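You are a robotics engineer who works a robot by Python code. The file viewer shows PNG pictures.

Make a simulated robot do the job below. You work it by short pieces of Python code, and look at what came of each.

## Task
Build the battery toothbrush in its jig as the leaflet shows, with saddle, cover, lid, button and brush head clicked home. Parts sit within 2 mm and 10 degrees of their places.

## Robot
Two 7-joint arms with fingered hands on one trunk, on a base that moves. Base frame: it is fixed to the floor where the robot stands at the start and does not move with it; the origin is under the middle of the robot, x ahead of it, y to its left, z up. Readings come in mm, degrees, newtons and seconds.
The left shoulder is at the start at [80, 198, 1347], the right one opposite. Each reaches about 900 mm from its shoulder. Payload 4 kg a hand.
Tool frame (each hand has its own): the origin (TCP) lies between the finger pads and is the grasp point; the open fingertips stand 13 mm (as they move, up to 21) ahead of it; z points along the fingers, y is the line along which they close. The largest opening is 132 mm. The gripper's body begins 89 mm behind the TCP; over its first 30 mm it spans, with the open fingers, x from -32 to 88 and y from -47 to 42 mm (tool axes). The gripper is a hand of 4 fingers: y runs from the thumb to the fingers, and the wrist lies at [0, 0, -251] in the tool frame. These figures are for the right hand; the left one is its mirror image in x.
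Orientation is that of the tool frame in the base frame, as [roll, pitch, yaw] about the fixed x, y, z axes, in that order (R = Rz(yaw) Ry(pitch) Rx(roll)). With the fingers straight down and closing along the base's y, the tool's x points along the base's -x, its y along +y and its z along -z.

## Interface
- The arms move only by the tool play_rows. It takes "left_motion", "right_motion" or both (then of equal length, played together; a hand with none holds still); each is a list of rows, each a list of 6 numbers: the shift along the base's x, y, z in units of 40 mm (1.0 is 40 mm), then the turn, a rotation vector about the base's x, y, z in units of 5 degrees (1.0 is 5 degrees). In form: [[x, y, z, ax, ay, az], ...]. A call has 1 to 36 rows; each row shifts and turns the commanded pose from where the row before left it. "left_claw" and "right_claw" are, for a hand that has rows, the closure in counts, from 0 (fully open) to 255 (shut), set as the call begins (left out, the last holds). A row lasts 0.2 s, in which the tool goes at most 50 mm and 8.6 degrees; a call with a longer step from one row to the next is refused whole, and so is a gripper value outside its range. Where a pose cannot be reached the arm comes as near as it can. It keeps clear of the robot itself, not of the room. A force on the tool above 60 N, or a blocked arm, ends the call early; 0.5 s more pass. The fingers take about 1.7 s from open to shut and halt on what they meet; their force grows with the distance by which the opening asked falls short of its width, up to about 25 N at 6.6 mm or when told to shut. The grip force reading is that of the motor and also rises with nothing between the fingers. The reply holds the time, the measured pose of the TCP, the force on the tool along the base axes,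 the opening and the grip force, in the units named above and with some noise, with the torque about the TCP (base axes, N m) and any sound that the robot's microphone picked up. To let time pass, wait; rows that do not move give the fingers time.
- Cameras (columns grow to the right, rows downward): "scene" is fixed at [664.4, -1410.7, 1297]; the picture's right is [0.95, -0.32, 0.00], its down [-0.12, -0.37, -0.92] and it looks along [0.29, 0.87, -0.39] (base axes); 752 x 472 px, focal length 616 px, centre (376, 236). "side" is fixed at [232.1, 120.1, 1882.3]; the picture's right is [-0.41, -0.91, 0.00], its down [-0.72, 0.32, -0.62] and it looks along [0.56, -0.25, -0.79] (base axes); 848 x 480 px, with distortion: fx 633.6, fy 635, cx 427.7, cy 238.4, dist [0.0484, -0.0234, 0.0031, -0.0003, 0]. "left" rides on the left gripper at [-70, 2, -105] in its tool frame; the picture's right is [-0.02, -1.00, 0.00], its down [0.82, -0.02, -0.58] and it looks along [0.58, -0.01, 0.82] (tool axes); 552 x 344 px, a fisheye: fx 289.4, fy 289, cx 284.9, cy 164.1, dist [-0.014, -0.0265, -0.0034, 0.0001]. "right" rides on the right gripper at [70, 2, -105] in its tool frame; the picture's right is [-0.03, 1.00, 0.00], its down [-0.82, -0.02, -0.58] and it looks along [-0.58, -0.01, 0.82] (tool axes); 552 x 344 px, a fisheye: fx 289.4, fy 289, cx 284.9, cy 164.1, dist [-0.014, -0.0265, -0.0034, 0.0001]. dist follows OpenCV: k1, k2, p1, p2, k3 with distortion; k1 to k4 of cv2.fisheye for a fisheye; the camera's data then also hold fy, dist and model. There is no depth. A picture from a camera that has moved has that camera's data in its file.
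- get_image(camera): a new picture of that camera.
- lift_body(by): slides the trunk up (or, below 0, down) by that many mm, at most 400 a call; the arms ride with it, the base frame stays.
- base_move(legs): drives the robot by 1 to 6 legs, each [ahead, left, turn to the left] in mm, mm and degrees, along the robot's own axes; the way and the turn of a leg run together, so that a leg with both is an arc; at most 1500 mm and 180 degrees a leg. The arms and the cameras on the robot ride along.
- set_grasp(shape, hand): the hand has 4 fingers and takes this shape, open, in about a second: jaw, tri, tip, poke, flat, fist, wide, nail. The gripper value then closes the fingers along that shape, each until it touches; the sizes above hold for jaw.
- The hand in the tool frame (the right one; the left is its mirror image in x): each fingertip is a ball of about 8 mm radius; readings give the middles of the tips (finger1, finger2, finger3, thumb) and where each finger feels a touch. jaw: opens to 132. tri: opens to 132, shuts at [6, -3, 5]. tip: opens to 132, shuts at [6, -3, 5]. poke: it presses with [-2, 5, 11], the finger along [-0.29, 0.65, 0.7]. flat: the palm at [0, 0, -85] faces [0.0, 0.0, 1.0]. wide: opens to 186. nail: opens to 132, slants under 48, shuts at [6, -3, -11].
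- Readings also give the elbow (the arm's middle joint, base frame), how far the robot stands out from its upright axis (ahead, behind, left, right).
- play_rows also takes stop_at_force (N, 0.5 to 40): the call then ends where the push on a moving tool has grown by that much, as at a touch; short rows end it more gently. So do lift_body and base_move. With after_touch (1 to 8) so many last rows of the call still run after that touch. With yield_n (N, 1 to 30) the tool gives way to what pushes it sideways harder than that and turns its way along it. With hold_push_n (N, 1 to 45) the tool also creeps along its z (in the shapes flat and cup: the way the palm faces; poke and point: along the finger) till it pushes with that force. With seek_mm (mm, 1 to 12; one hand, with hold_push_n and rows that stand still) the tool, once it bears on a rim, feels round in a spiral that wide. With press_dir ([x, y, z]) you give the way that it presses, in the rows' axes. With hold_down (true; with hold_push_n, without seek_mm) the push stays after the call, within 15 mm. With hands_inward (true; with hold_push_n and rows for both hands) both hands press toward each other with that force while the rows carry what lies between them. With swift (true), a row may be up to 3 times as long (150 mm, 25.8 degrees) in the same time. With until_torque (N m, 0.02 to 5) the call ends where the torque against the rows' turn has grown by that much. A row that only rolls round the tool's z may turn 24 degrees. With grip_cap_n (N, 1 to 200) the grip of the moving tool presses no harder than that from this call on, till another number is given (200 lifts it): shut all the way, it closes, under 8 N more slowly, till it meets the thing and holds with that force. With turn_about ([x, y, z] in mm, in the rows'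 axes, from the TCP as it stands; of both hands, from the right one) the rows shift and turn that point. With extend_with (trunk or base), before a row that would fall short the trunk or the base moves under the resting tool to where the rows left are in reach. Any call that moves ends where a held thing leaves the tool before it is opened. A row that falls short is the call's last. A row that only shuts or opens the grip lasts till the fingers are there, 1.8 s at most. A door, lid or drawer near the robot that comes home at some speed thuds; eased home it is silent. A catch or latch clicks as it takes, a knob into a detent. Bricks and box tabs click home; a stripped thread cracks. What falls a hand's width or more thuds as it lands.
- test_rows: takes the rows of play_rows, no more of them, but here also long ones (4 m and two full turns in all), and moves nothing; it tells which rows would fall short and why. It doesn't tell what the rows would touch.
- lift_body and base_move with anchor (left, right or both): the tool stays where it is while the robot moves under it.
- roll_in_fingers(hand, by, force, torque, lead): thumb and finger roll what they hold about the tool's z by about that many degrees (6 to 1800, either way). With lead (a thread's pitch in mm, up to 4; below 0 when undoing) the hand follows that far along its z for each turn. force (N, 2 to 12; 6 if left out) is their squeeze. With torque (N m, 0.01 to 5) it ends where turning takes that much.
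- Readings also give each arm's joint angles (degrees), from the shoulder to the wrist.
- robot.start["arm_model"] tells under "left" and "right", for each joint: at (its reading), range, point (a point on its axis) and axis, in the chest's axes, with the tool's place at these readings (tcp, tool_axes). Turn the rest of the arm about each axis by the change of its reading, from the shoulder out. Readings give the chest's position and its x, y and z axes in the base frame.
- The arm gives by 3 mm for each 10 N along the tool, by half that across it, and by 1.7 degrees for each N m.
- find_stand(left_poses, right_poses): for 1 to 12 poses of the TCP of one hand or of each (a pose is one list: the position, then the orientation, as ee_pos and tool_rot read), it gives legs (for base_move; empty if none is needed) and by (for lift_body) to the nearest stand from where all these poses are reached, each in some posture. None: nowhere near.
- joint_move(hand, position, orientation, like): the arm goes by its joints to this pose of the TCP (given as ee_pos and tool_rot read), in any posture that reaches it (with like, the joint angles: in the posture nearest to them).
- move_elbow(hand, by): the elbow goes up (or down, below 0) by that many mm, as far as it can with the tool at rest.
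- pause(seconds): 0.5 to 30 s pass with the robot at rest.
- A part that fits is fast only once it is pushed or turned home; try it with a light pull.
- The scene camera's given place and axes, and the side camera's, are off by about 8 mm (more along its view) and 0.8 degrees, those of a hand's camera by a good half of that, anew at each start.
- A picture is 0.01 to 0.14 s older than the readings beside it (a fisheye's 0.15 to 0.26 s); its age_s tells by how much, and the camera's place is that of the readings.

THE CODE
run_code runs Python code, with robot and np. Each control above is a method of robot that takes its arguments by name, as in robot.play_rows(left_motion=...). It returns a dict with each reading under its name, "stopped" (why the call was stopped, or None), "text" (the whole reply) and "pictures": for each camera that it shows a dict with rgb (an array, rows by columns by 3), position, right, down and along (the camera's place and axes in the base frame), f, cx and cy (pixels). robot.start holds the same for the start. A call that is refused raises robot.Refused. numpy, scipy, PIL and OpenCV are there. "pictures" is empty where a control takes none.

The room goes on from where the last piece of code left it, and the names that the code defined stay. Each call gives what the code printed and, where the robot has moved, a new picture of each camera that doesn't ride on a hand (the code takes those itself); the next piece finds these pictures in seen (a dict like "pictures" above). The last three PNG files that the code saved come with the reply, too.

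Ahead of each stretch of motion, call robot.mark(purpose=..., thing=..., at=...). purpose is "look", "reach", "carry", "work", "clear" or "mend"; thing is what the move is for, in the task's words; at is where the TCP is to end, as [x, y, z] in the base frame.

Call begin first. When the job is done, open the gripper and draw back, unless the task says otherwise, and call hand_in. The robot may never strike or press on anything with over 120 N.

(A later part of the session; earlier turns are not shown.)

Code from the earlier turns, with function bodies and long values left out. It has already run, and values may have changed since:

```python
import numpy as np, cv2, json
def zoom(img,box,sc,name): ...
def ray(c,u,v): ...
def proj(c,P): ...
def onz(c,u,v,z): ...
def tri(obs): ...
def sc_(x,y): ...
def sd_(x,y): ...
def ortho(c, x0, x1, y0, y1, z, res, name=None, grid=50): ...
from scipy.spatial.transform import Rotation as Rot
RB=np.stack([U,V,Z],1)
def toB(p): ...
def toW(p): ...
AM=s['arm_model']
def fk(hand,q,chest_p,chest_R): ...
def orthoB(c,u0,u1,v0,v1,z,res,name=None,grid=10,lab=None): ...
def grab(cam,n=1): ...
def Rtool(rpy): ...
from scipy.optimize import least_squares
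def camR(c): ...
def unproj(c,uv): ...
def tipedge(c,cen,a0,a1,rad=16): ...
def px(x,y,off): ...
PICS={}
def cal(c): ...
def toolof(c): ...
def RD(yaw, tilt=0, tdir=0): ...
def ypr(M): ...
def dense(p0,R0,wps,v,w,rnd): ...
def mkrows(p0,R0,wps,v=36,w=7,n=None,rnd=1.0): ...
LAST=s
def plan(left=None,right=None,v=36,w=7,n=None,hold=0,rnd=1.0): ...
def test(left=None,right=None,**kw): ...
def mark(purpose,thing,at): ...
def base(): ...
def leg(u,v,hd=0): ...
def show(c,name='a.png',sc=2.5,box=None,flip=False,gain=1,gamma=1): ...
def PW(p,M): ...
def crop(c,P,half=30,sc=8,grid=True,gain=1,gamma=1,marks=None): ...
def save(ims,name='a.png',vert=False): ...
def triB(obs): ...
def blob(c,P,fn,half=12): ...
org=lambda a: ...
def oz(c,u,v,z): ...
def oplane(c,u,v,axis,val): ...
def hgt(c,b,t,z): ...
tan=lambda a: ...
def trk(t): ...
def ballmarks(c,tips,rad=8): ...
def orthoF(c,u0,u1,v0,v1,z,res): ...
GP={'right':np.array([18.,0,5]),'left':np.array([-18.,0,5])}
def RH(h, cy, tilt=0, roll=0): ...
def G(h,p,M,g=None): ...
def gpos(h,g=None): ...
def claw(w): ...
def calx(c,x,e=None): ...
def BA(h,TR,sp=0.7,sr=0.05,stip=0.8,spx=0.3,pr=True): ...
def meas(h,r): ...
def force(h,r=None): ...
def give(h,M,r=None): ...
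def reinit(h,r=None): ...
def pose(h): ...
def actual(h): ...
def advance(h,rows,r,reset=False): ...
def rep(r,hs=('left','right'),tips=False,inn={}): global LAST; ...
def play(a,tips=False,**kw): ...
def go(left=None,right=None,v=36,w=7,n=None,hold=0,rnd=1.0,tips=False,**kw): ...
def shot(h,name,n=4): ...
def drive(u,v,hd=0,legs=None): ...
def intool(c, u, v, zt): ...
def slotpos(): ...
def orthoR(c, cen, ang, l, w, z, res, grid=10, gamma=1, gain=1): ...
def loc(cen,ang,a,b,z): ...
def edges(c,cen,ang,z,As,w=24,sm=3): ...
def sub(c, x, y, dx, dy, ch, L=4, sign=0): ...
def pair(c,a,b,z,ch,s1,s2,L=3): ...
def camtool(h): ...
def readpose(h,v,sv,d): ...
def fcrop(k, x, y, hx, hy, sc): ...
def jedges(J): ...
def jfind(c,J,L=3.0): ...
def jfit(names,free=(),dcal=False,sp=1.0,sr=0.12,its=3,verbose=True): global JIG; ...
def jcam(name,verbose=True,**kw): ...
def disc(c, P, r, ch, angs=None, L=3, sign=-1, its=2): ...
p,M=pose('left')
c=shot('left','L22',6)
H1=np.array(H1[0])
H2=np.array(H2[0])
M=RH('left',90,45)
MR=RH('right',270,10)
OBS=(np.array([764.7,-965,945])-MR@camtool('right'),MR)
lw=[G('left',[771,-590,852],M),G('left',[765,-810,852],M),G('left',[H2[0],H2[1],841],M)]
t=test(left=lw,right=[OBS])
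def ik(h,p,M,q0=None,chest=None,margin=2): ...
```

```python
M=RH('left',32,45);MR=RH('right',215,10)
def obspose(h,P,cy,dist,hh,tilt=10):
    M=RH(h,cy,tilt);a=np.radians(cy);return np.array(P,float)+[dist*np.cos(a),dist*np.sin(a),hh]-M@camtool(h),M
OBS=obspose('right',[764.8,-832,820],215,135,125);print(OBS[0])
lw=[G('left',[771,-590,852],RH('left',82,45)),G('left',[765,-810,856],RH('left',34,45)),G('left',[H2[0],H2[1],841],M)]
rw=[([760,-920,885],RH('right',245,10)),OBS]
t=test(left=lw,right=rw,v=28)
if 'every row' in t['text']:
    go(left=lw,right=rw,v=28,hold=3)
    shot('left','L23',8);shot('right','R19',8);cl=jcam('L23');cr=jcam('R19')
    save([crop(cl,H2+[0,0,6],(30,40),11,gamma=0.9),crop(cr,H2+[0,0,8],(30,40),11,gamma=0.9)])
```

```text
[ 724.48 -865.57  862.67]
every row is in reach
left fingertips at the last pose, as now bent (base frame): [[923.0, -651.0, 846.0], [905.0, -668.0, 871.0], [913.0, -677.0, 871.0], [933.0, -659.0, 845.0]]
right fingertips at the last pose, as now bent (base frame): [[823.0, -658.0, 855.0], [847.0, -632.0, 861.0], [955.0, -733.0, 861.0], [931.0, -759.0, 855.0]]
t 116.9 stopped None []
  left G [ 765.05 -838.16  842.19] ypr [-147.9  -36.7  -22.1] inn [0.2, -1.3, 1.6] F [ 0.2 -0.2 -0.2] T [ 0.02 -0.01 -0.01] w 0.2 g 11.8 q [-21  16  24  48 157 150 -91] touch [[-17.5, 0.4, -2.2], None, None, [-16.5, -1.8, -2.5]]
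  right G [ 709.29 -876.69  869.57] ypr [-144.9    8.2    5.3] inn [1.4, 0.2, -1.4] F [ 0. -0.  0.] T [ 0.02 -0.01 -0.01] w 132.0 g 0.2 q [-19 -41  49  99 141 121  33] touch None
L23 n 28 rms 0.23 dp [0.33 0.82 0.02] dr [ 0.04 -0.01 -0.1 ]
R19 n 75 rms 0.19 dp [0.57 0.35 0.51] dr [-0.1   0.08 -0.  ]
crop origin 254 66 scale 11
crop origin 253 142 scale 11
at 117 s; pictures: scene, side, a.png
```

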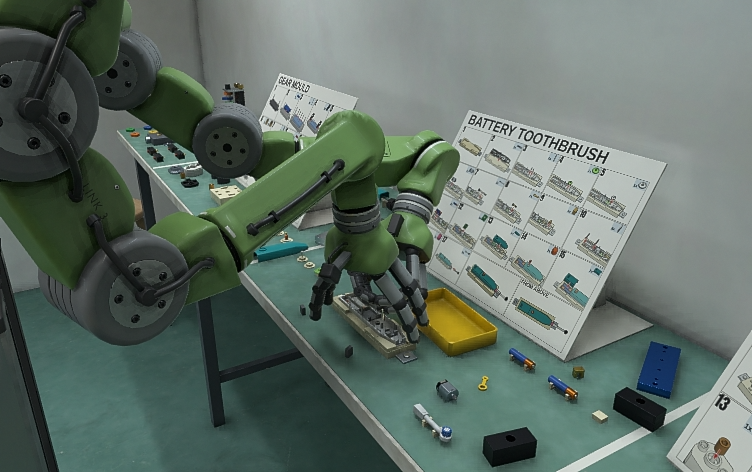

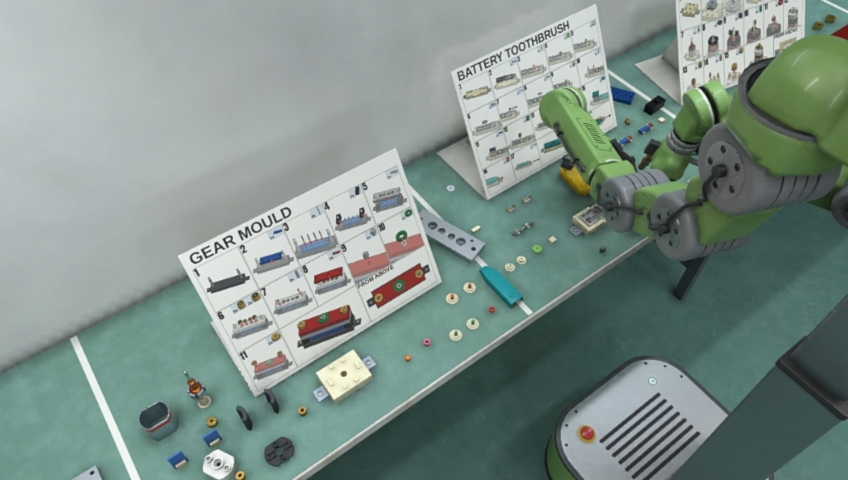

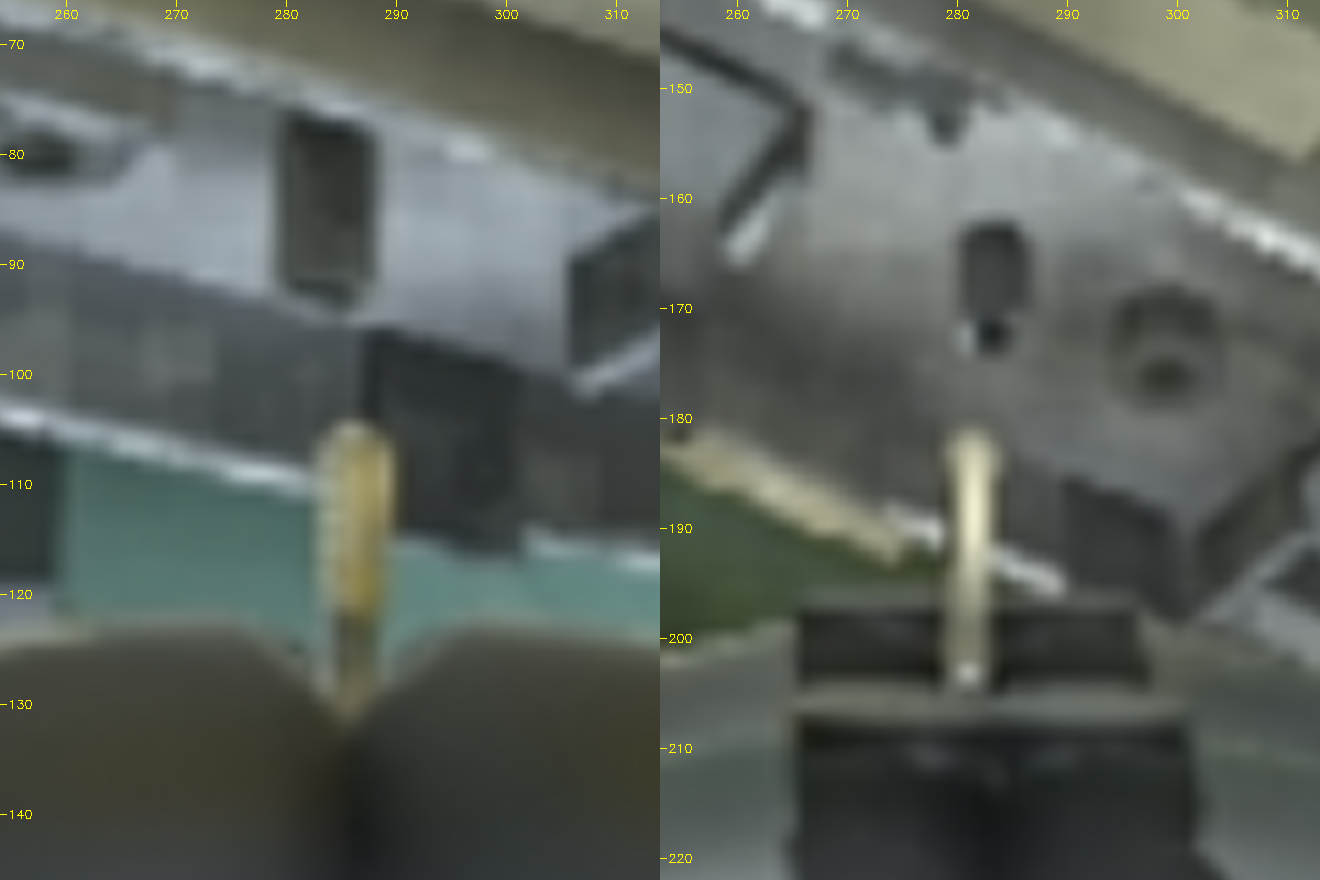

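```python
tip=triB([(cl,286.3,107.4),(cr,281.5,182.8)]);hole=triB([(cl,284,93.2),(cr,283.2,172.5)]);print(tip,hole,H2)
print('hole by z',oz(cl,284,93.2,821.9),oz(cr,283.2,172.5,821.9),'rear',oz(cr,298.8,176,819.3),H1)
g=gpos('left');print('G',g,'jig-fit G',cl['tool'][0]+cl['tool'][1]@GP['left'])
t=tip[0];save([crop(cl,H2+[0,0,9],(22,30),13,gamma=0.9,marks=[([t+[0,0,k] for k in range(0,14)],(255,0,0)),([H2+[0,0,k] for k in range(-6,1)],(0,0,255))]),crop(cr,H2+[0,0,10],(22,30),13,gamma=0.9,marks=[([t+[0,0,k] for k in range(0,14)],(255,0,0)),([H2+[0,0,k] for k in range(-6,1)],(0,0,255))])])
```

```text
(array([ 766.84, -837.33,  829.32]), [0.04, 0.04]) (array([ 764.94, -837.38,  822.24]), [0.0, 0.0]) [ 764.93 -837.26  821.92]
hole by z [ 764.29 -837.79  821.9 ] [ 765.24 -837.18  821.9 ] rear [ 764.69 -825.57  819.3 ] [ 764.72 -824.94  819.28]
G [ 765.05 -838.16  842.19] jig-fit G [ 765.28 -837.16  842.15]
crop origin 261 82 scale 13
crop origin 261 154 scale 13
at 117 s; pictures: a.png
```

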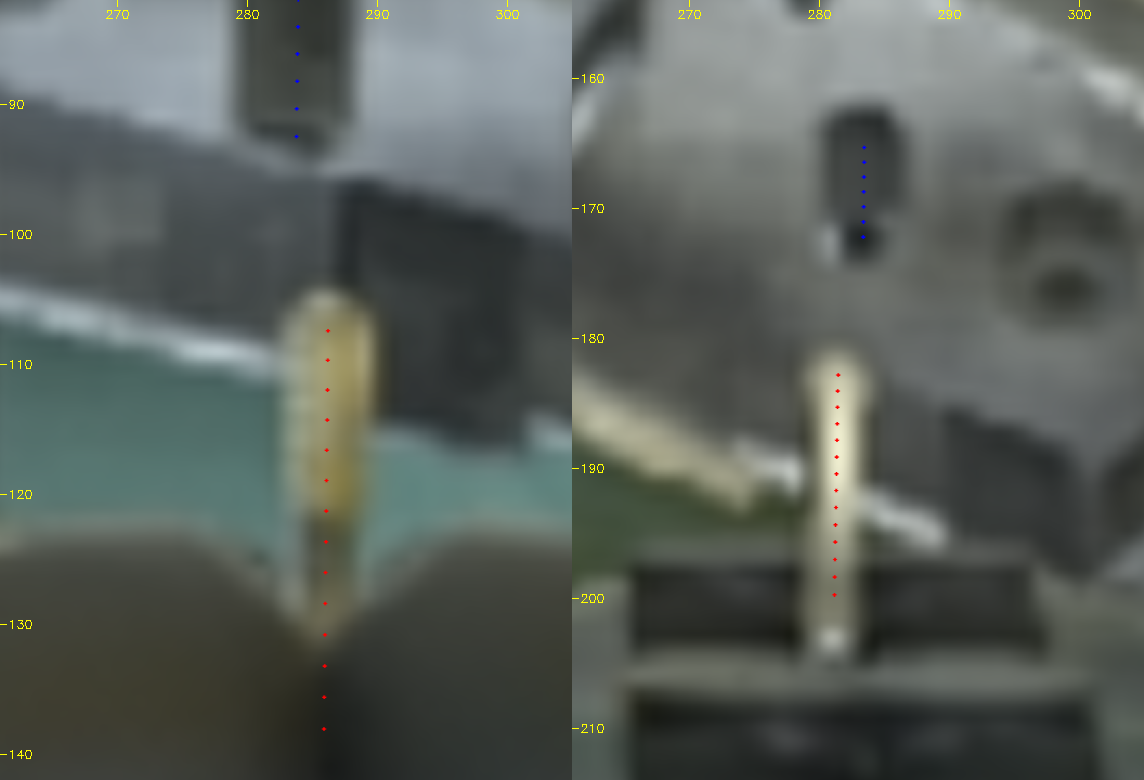

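```python
mark('work','pin',G('left',[763.3,-837.3,828],M)[0])
p,M=pose('left')
go(left=[(p+[-1.9,0,-5],M)],n=3,hold=3)
shot('left','L24',6);shot('right','R20',8);cl=jcam('L24');cr=jcam('R20')
t=H2+[0,0,2.3];mk=[([t+[0,0,k] for k in range(0,14,2)],(255,0,0)),([H2+[0,0,k] for k in range(-6,1,2)],(0,0,255))]
save([crop(cl,H2+[0,0,4],(18,22),16,gamma=0.9,marks=mk),crop(cr,H2+[0,0,6],(18,22),16,gamma=0.9,marks=mk)])
```

```text
t 118.2 stopped None []
  left G [ 763.03 -837.99  837.28] ypr [-147.9  -36.7  -22.1] inn [-0.3, 0.4, 0.2] F [-0.2  0.3 -0.1] T [ 0.01 -0.02 -0.03] w 0.2 g 11.7 q [-21  16  24  48 158 148 -90] touch [[-17.4, 1.0, -3.1], None, None, [-17.5, -2.3, -2.9]]
L24 n 38 rms 0.36 dp [1.07 0.53 0.07] dr [ 0.05 -0.27 -0.1 ]
R20 n 68 rms 0.2 dp [0.53 0.27 0.42] dr [-0.07  0.05  0.01]
crop origin 267 90 scale 16
crop origin 265 157 scale 16
at 118 s; pictures: scene, side, a.png
```

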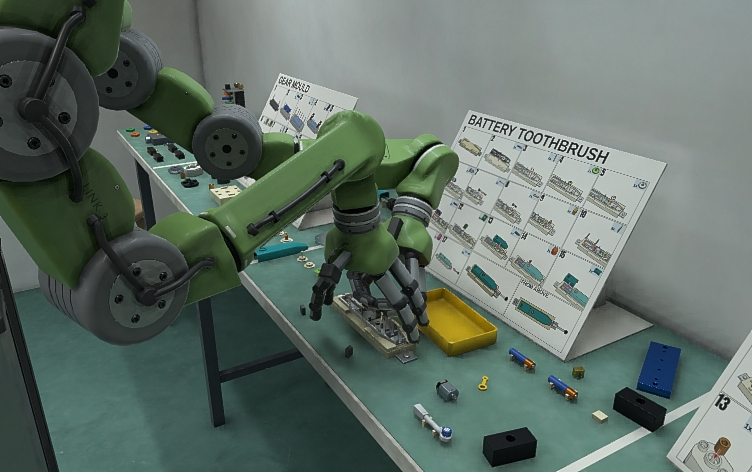

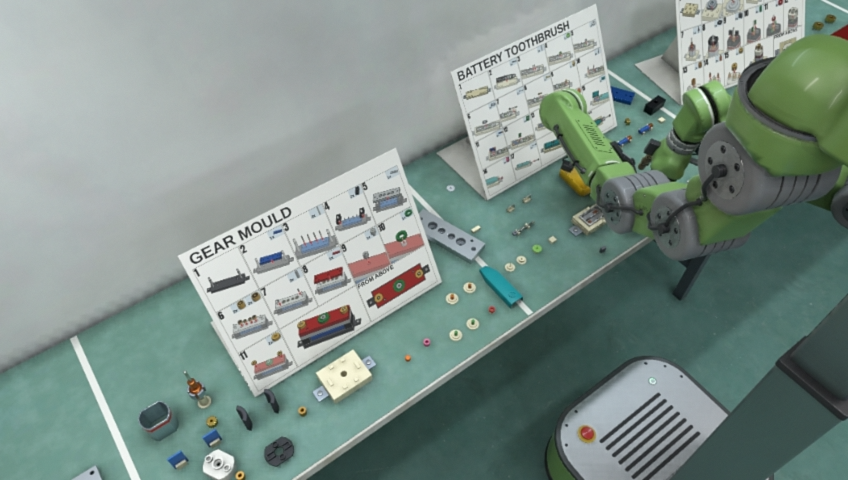

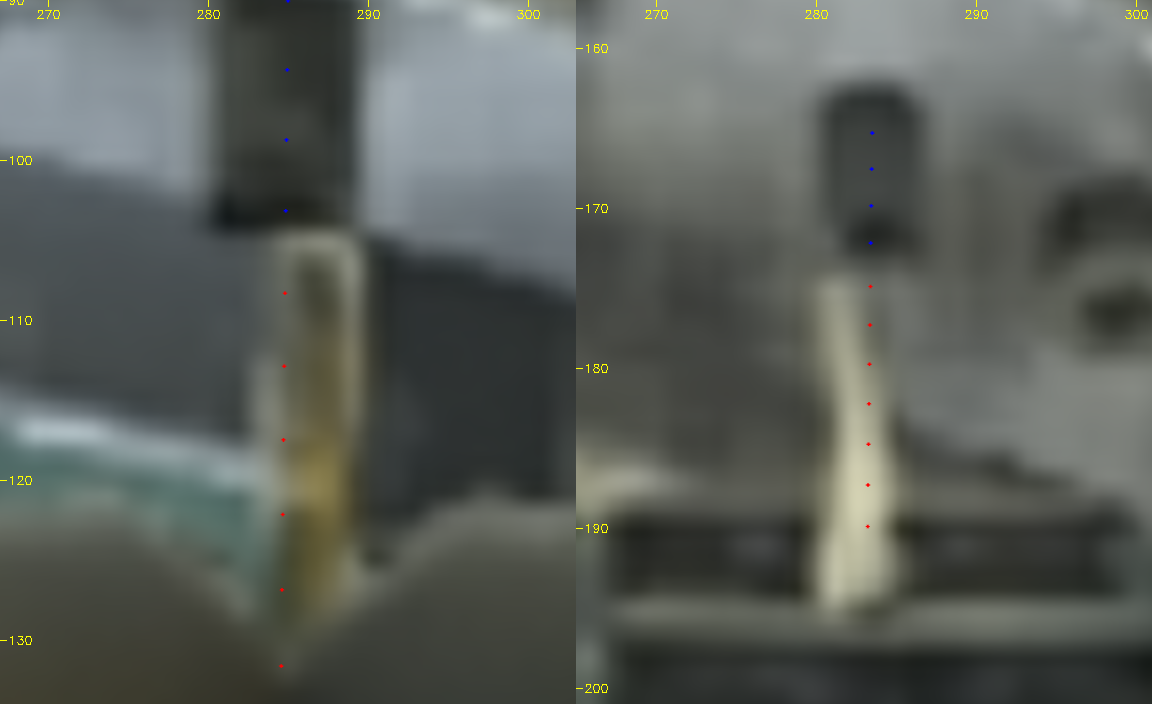

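```python
def look2(P,nl,nr,hl=(18,22),sc=16,up=2.3,gamma=0.9,n=8,extra=[]):
    global cl,cr
    shot('left',nl,n);shot('right',nr,n);cl=jcam(nl);cr=jcam(nr);P=np.array(P,float)
    mk=[([P+[0,0,up+k] for k in range(0,14,2)],(255,0,0)),([P+[0,0,k] for k in range(-6,1,2)],(0,0,255))]+extra
    save([crop(cl,P+[0,0,4],hl,sc,gamma=gamma,marks=mk),crop(cr,P+[0,0,6],hl,sc,gamma=gamma,marks=mk)])
p,M=pose('left')
go(left=[(p+[-0.8,0.05,0],M)],n=2,hold=3)
look2(H2,'L25','R21')
```

```text
t 119.3 stopped None []
  left G [ 762.38 -837.95  837.08] ypr [-147.9  -36.7  -22.1] inn [0.5, -0.0, -0.7] F [ 0.  -0.   0.2] T [ 0.01 -0.03  0.  ] w 0.2 g 12.0 q [-21  15  24  48 158 148 -90] touch [[-17.0, 0.2, -2.7], None, None, [-16.9, -2.1, -3.3]]
L25 n 41 rms 0.36 dp [ 0.22  0.39 -0.14] dr [ 0.04 -0.42 -0.08]
R21 n 67 rms 0.19 dp [0.54 0.28 0.38] dr [-0.08  0.04  0.02]
crop origin 268 91 scale 16
crop origin 265 157 scale 16
at 119 s; pictures: scene, side, a.png
```

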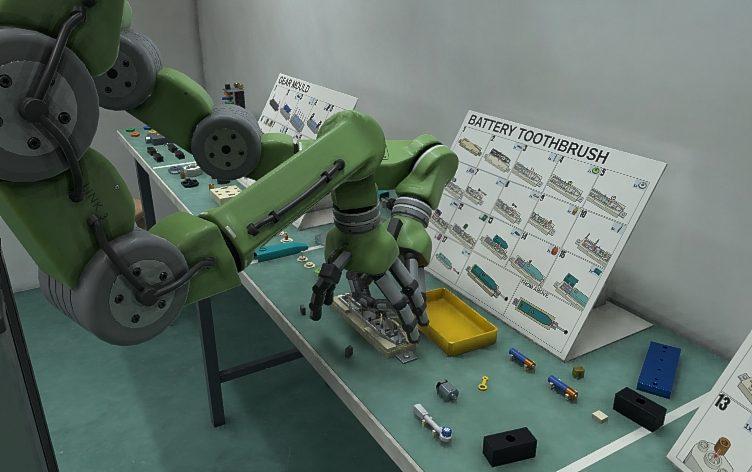

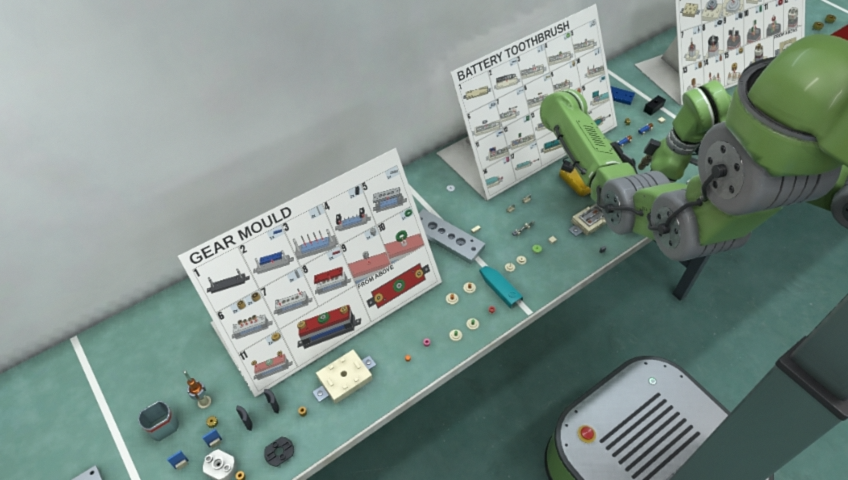

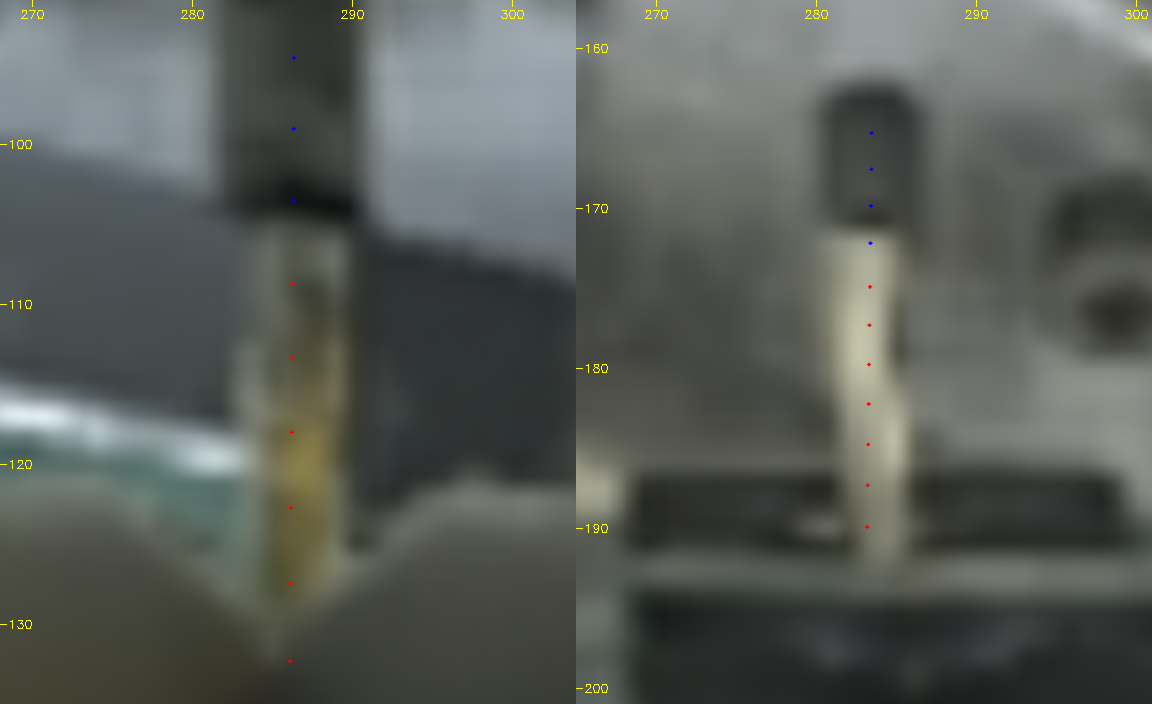

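```python
a=PICS['R21']['rgbf'][180:205,260:305,1].astype(float);al=PICS['L25']['rgbf'][60:115,240:330,1].astype(float)
for i in range(3):
    r=robot.pause(seconds=0.5)
    b=grab('right',2)['rgbf'][180:205,260:305,1].astype(float);bl=grab('left',2)['rgbf'][60:115,240:330,1].astype(float)
    def shift(a,b):
        W=np.eye(2,3,dtype=np.float32);cv2.findTransformECC(a.astype(np.float32),b.astype(np.float32),W,cv2.MOTION_TRANSLATION,(3,50,1e-5),None,3);return W[:,2].round(2)
    print(shift(a,b),shift(al,bl))
look2(H2,'L26','R22')
```

```text
[0.02 0.01] [ 0.   -0.05]
[ 0.01 -0.01] [ 0.06 -0.09]
[ 0.04 -0.01] [ 0.06 -0.06]
L26 n 40 rms 0.33 dp [ 0.28  0.46 -0.28] dr [ 0.02 -0.31 -0.05]
R22 n 68 rms 0.19 dp [0.66 0.24 0.44] dr [-0.08  0.08  0.04]
crop origin 268 90 scale 16
crop origin 265 157 scale 16
at 121 s; pictures: scene, side, a.png
```

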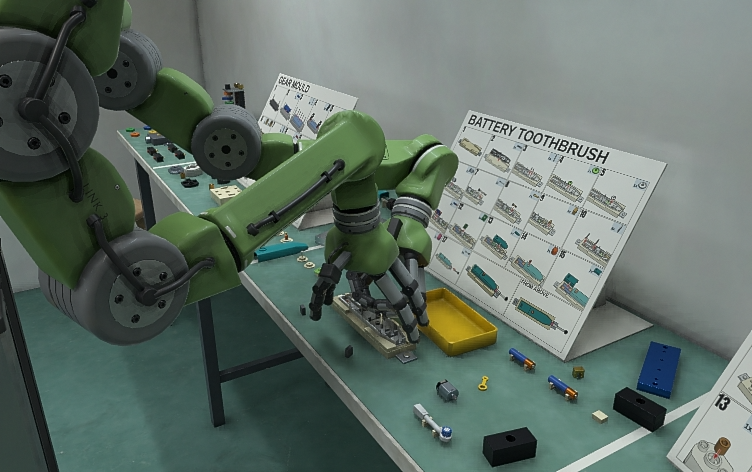

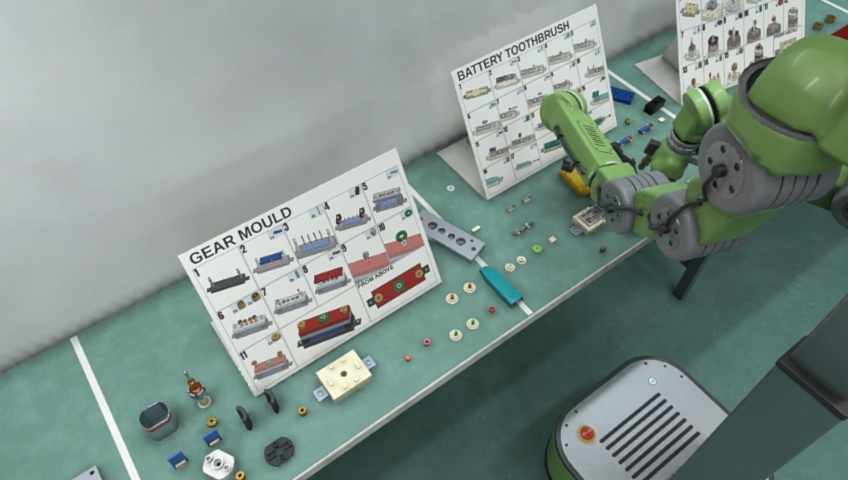

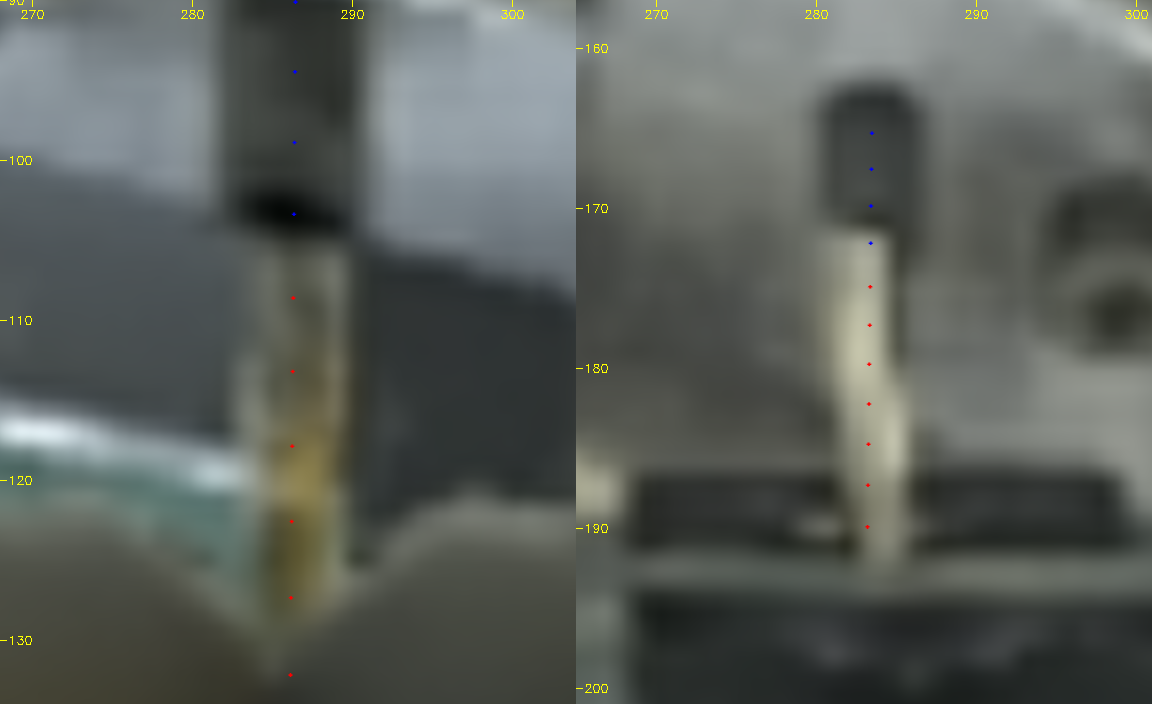

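```python
p,M=pose('left')
go(left=[(p+[0.35,0.2,-1.0],M),(p+[0.35,0.2,-3.5],M)],v=1.0,stop_at_force=2,hold=2,rnd=0)
look2(H2,'L27','R23',n=5)
```

```text
t 122.6 stopped None []
  left G [ 762.59 -837.79  833.38] ypr [-147.9  -36.7  -22.1] inn [-0.6, -0.2, -0.8] F [-0.7  0.1  0.2] T [-0.02 -0.02  0.05] w 0.2 g 11.8 q [-21  16  23  48 158 147 -90] touch [[-17.1, 0.3, -3.7], None, None, [-17.7, -1.9, -2.8]]
L27 n 29 rms 0.39 dp [ 0.62  1.22 -0.36] dr [-0.02 -0.05 -0.04]
R23 n 63 rms 0.19 dp [0.77 0.18 0.43] dr [-0.05  0.11  0.04]
crop origin 269 99 scale 16
crop origin 265 157 scale 16
at 123 s; pictures: scene, side, a.png
```

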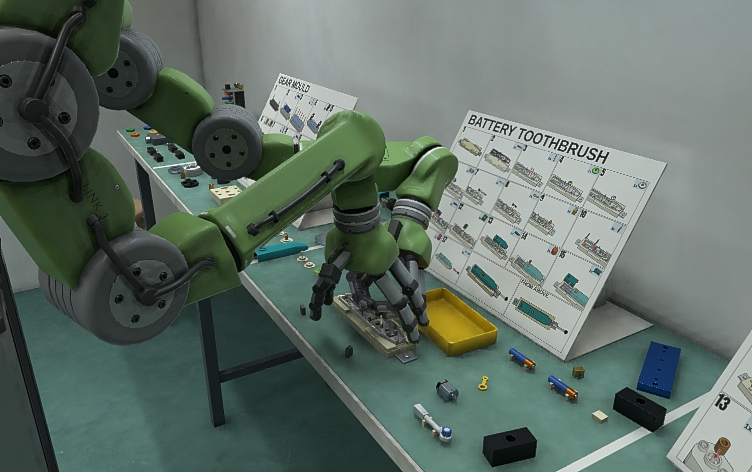

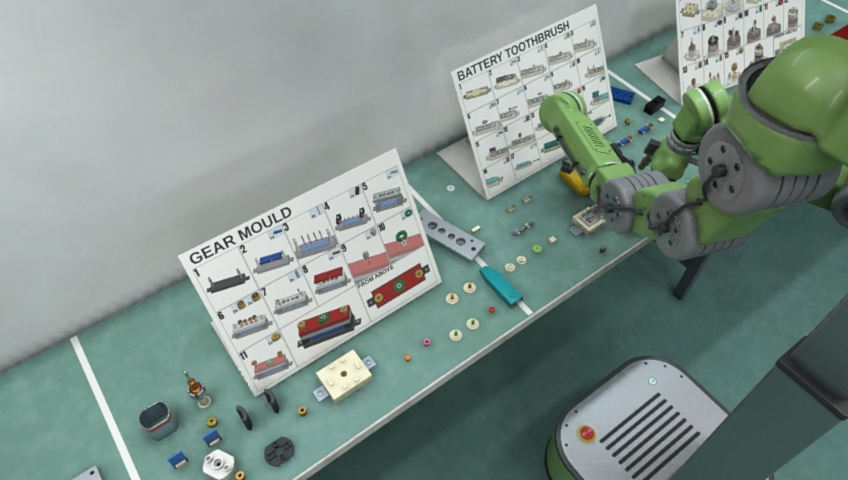

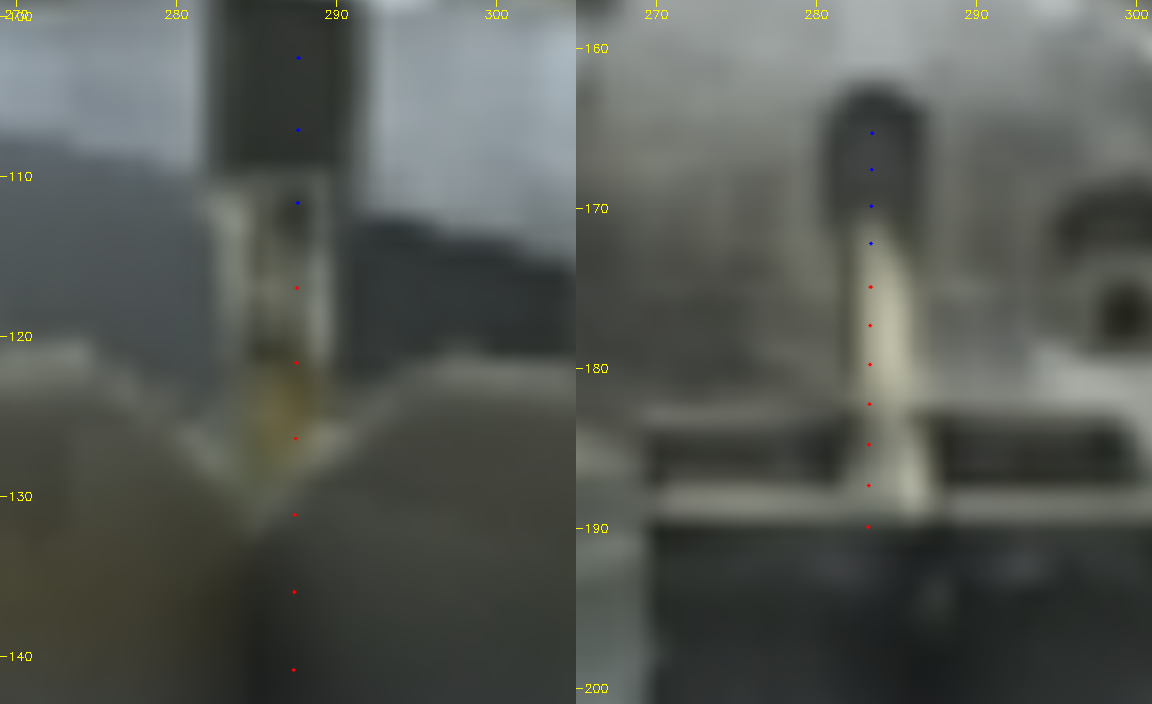

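```python
p,M=pose('left')
go(left=[(p+[0.3,-0.4,-1.5],M),(p+[0.3,-0.4,-8.5],M)],v=1.0,stop_at_force=4,hold=0,rnd=0)
look2(H2,'L28','R24',n=5)
```

```text
t 125.0 stopped stopped in row 9 (left hand): the force on the tool changed by as much as was asked; the commanded pose now lies on the row's line, as far along as the tool got ["stopped in row 9 (left hand): the force on the tool changed by as much as was asked; the commanded pose now lies on the row's line, as far along as the tool got"]
  left G [ 762.81 -837.9   829.48] ypr [-147.9  -36.6  -22.1] inn ([-0.1, 0.3, 4.6], 'reset') F [0.5 0.5 0.1] T [0.02 0.05 0.  ] w 0.2 g 12.0 q [-21  17  22  48 159 146 -89] touch [[-17.6, 0.8, -2.9], None, None, [-16.5, -0.9, -3.5]]
L28 n 32 rms 0.41 dp [ 1.26  0.2  -0.64] dr [ 0.09  0.11 -0.14]
R24 n 63 rms 0.24 dp [ 0.78  0.16 -0.21] dr [0.01 0.03 0.08]
crop origin 267 108 scale 16
crop origin 266 158 scale 16
at 125 s; pictures: scene, side, a.png
```

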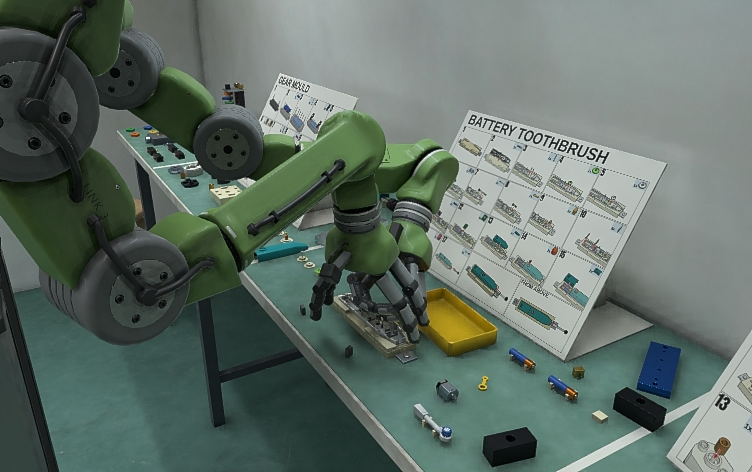

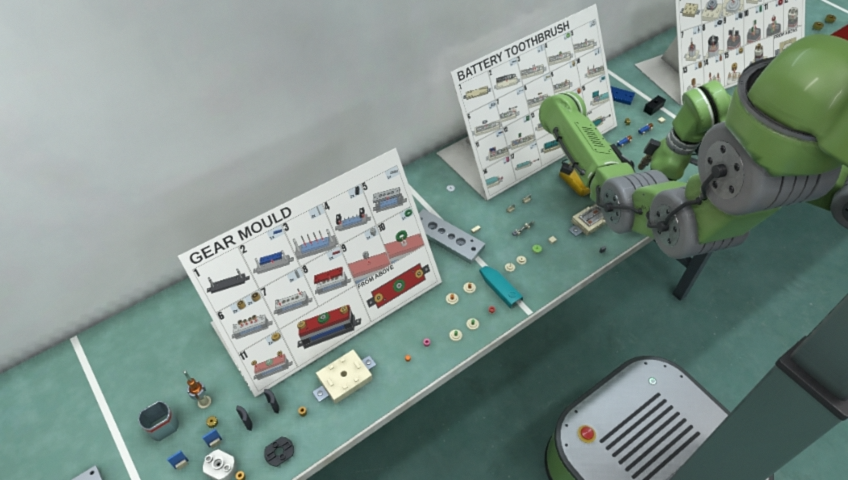

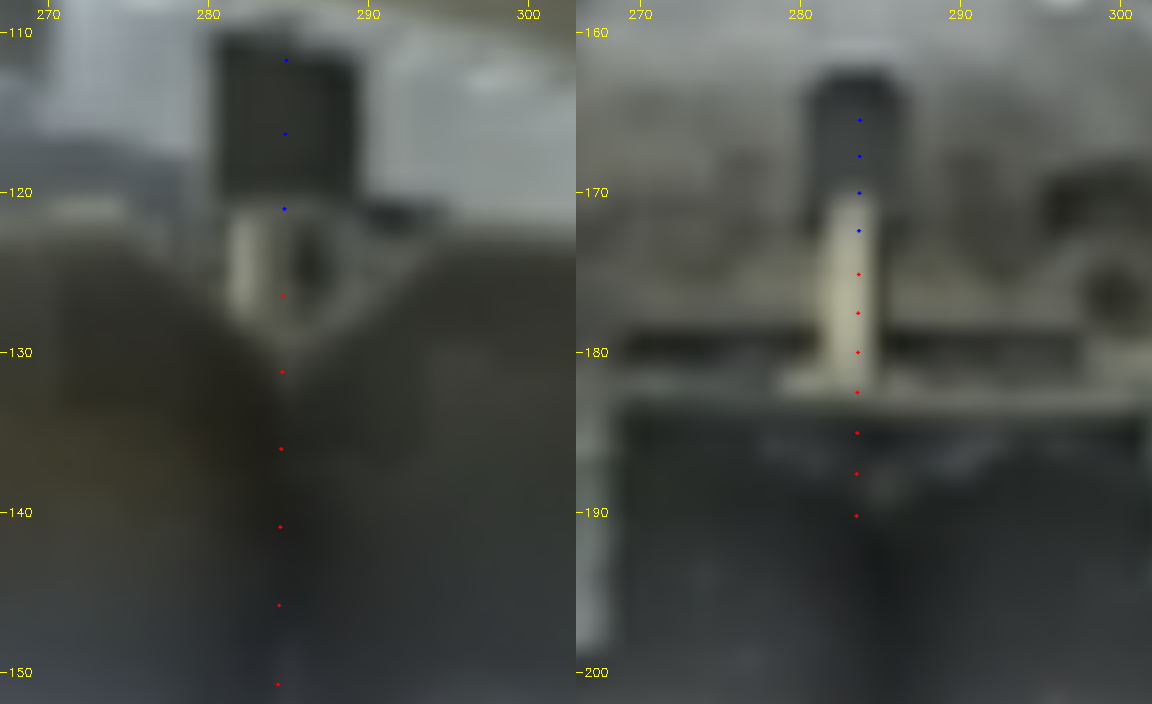

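```python
p,M=pose('left')
go(left=[(p+[0,0,-2.6],M)],v=0.8,hold=2,tips=True)
z1=jcam((shot('left','L29',3),'L29')[1])['tool'];print('G by jig',z1[0]+z1[1]@GP['left'])
```

```text
t 126.6 stopped None []
  left G [ 763.37 -837.73  828.47] ypr [-147.9  -36.6  -22.1] inn [-0.3, 0.2, 0.7] F [ 0.7 -0.8  7. ] T [ 0.17 -0.02 -0.05] w 0.2 g 11.7 q [-21  17  22  47 159 146 -89] touch [[-16.8, 2.0, -3.3], None, None, [-16.5, -2.7, -4.1]]
   tips [[-17.8, 5.4, -10.1], [17.7, 6.0, -11.4], [17.9, -6.1, -10.1], [-18.1, -5.9, -10.6]]
L29 n 29 rms 0.29 dp [0.89 0.62 0.12] dr [ 0.04  0.04 -0.09]
G by jig [ 764.14 -836.93  828.61]
at 127 s; pictures: scene, side
```

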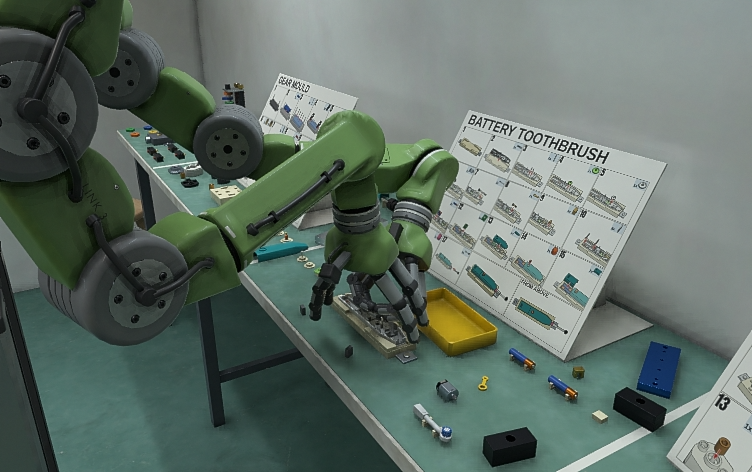

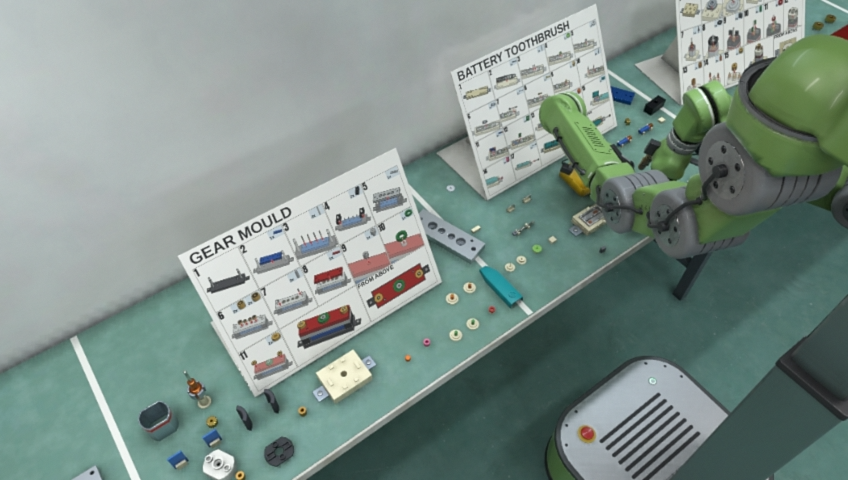

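```python
p,M=pose('left')
mark('clear','pin',p+[0,0,28])
go(left=[(p+[0,0,2.0],M)],left_claw=claw(11),n=2,hold=1)
M=RH('left',90,45)
mark('reach','second pin',G('left',[773.4,-529,813.6],M)[0])
lw=[(p+[0,0,26],RH('left',32,45)),G('left',[765,-800,860],RH('left',34,45)),G('left',[771,-590,852],RH('left',82,45)),G('left',[773.3,-530,830],M)]
t=test(left=lw,v=30)
if 'every row' in t['text']:
    go(left=lw,v=30,hold=5)
    c=shot('left','L30',6);shot('right','R25',6);cr=jcam('R25')
    save([crop(c,(284,100),(35,40),10,gamma=0.8),crop(cr,H2+[0,4,3],(25,25),16,gamma=0.9,marks=[([H2+[0,0,k] for k in range(0,11,2)],(255,0,0))])])
```

```text
t 127.7 stopped None []
  left G [ 762.91 -838.09  829.5 ] ypr [-147.9  -36.6  -22.1] inn [-0.1, 0.6, -0.3] F [-0.2 -1.8  3.1] T [ 0.14 -0.01 -0.09] w 8.5 g 0.0 q [-21  16  22  48 159 146 -89] touch [[-19.5, 39.8, -15.7], None, None, [-22.7, -15.1, -5.3]]
every row is in reach
left fingertips at the last pose, as now bent (base frame): [[855.0, -351.0, 835.0], [858.0, -378.0, 858.0], [883.0, -372.0, 859.0], [878.0, -345.0, 834.0]]
t 131.8 stopped None []
  left G [ 773.49 -530.11  829.1 ] ypr [-90.   -0.1 -45.3] inn [0.2, -0.1, -1.0] F [ 0.1  0.1 -0.2] T [-0.02  0.01  0.01] w 11.7 g 0.2 q [ 33  -8  32  68 157 153 -88] touch None
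R25 n 76 rms 0.14 dp [0.64 1.15 0.6 ] dr [-0.12  0.09  0.01]
crop origin 249 60 scale 10
crop origin 263 153 scale 16
at 132 s; pictures: scene, side, a.png
```

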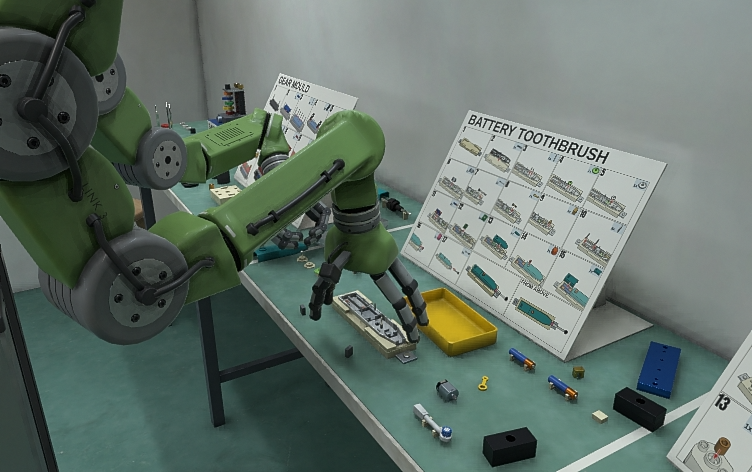

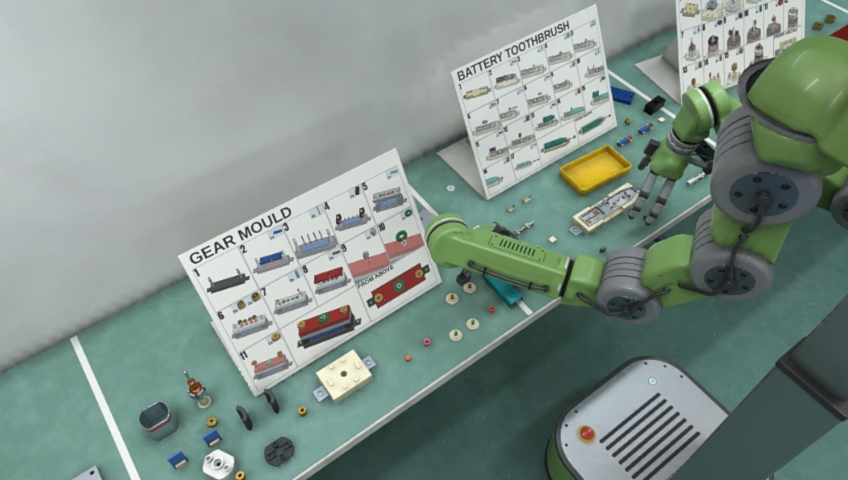

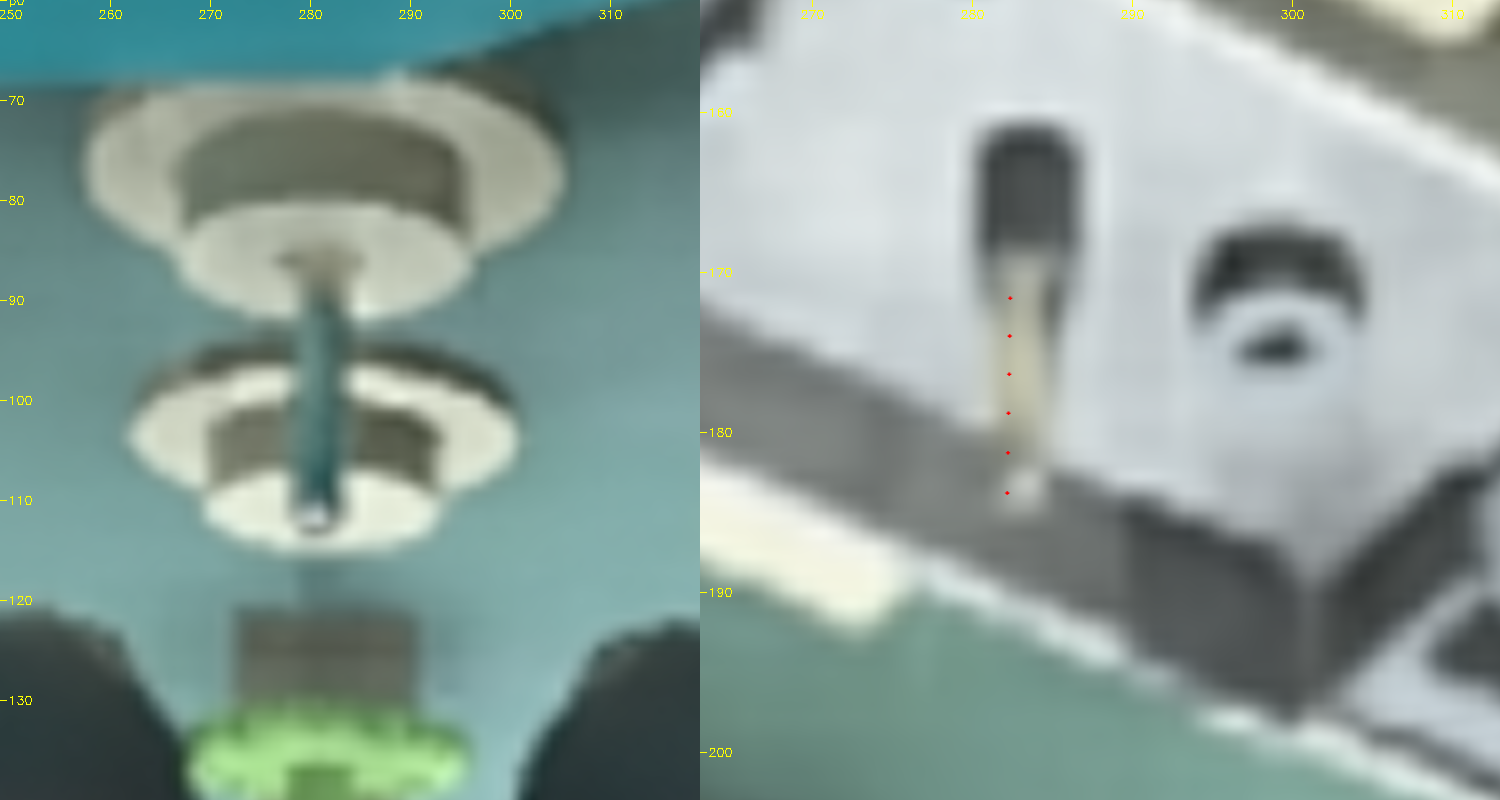

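```python
c=cal(PICS['L30']);a=oz(c,281,85.7,805.3);b=oz(c,280.5,111.5,817.2);print(a,b,oz(c,281.5,111,805.3))
d=disc(c,[772,-529,805.3],6,c['rgbf'][...,0],np.arange(0,360,15),L=2);print(d)
pa=np.array([b[0]-0.65,d[0][1],813.4]);print(pa)
go(left=[G('left',pa+[0,0,6],M),G('left',pa,M)],v=6,hold=4)
c=shot('left','L31',6)
save(crop(c,(284,125),(35,30),11,gamma=0.7))
```

```text
[ 772.1 -531.5  805.3] [ 772.11 -531.46  817.2 ] [ 772.26 -563.92  805.3 ]
(array([ 772.17, -532.19,  805.3 ]), np.float64(6.24), 0.169)
[ 771.46 -532.19  813.4 ]
t 133.7 stopped None []
  left G [ 771.39 -531.88  812.9 ] ypr [-90.1   0.  -45. ] inn [-0.2, 0.7, -1.1] F [ 0.3 -0.1 -0. ] T [-0.   -0.02  0.01] w 11.7 g 0.0 q [ 33  -7  30  68 160 148 -85] touch None
crop origin 249 95 scale 11
at 134 s; pictures: scene, side, a.png
```

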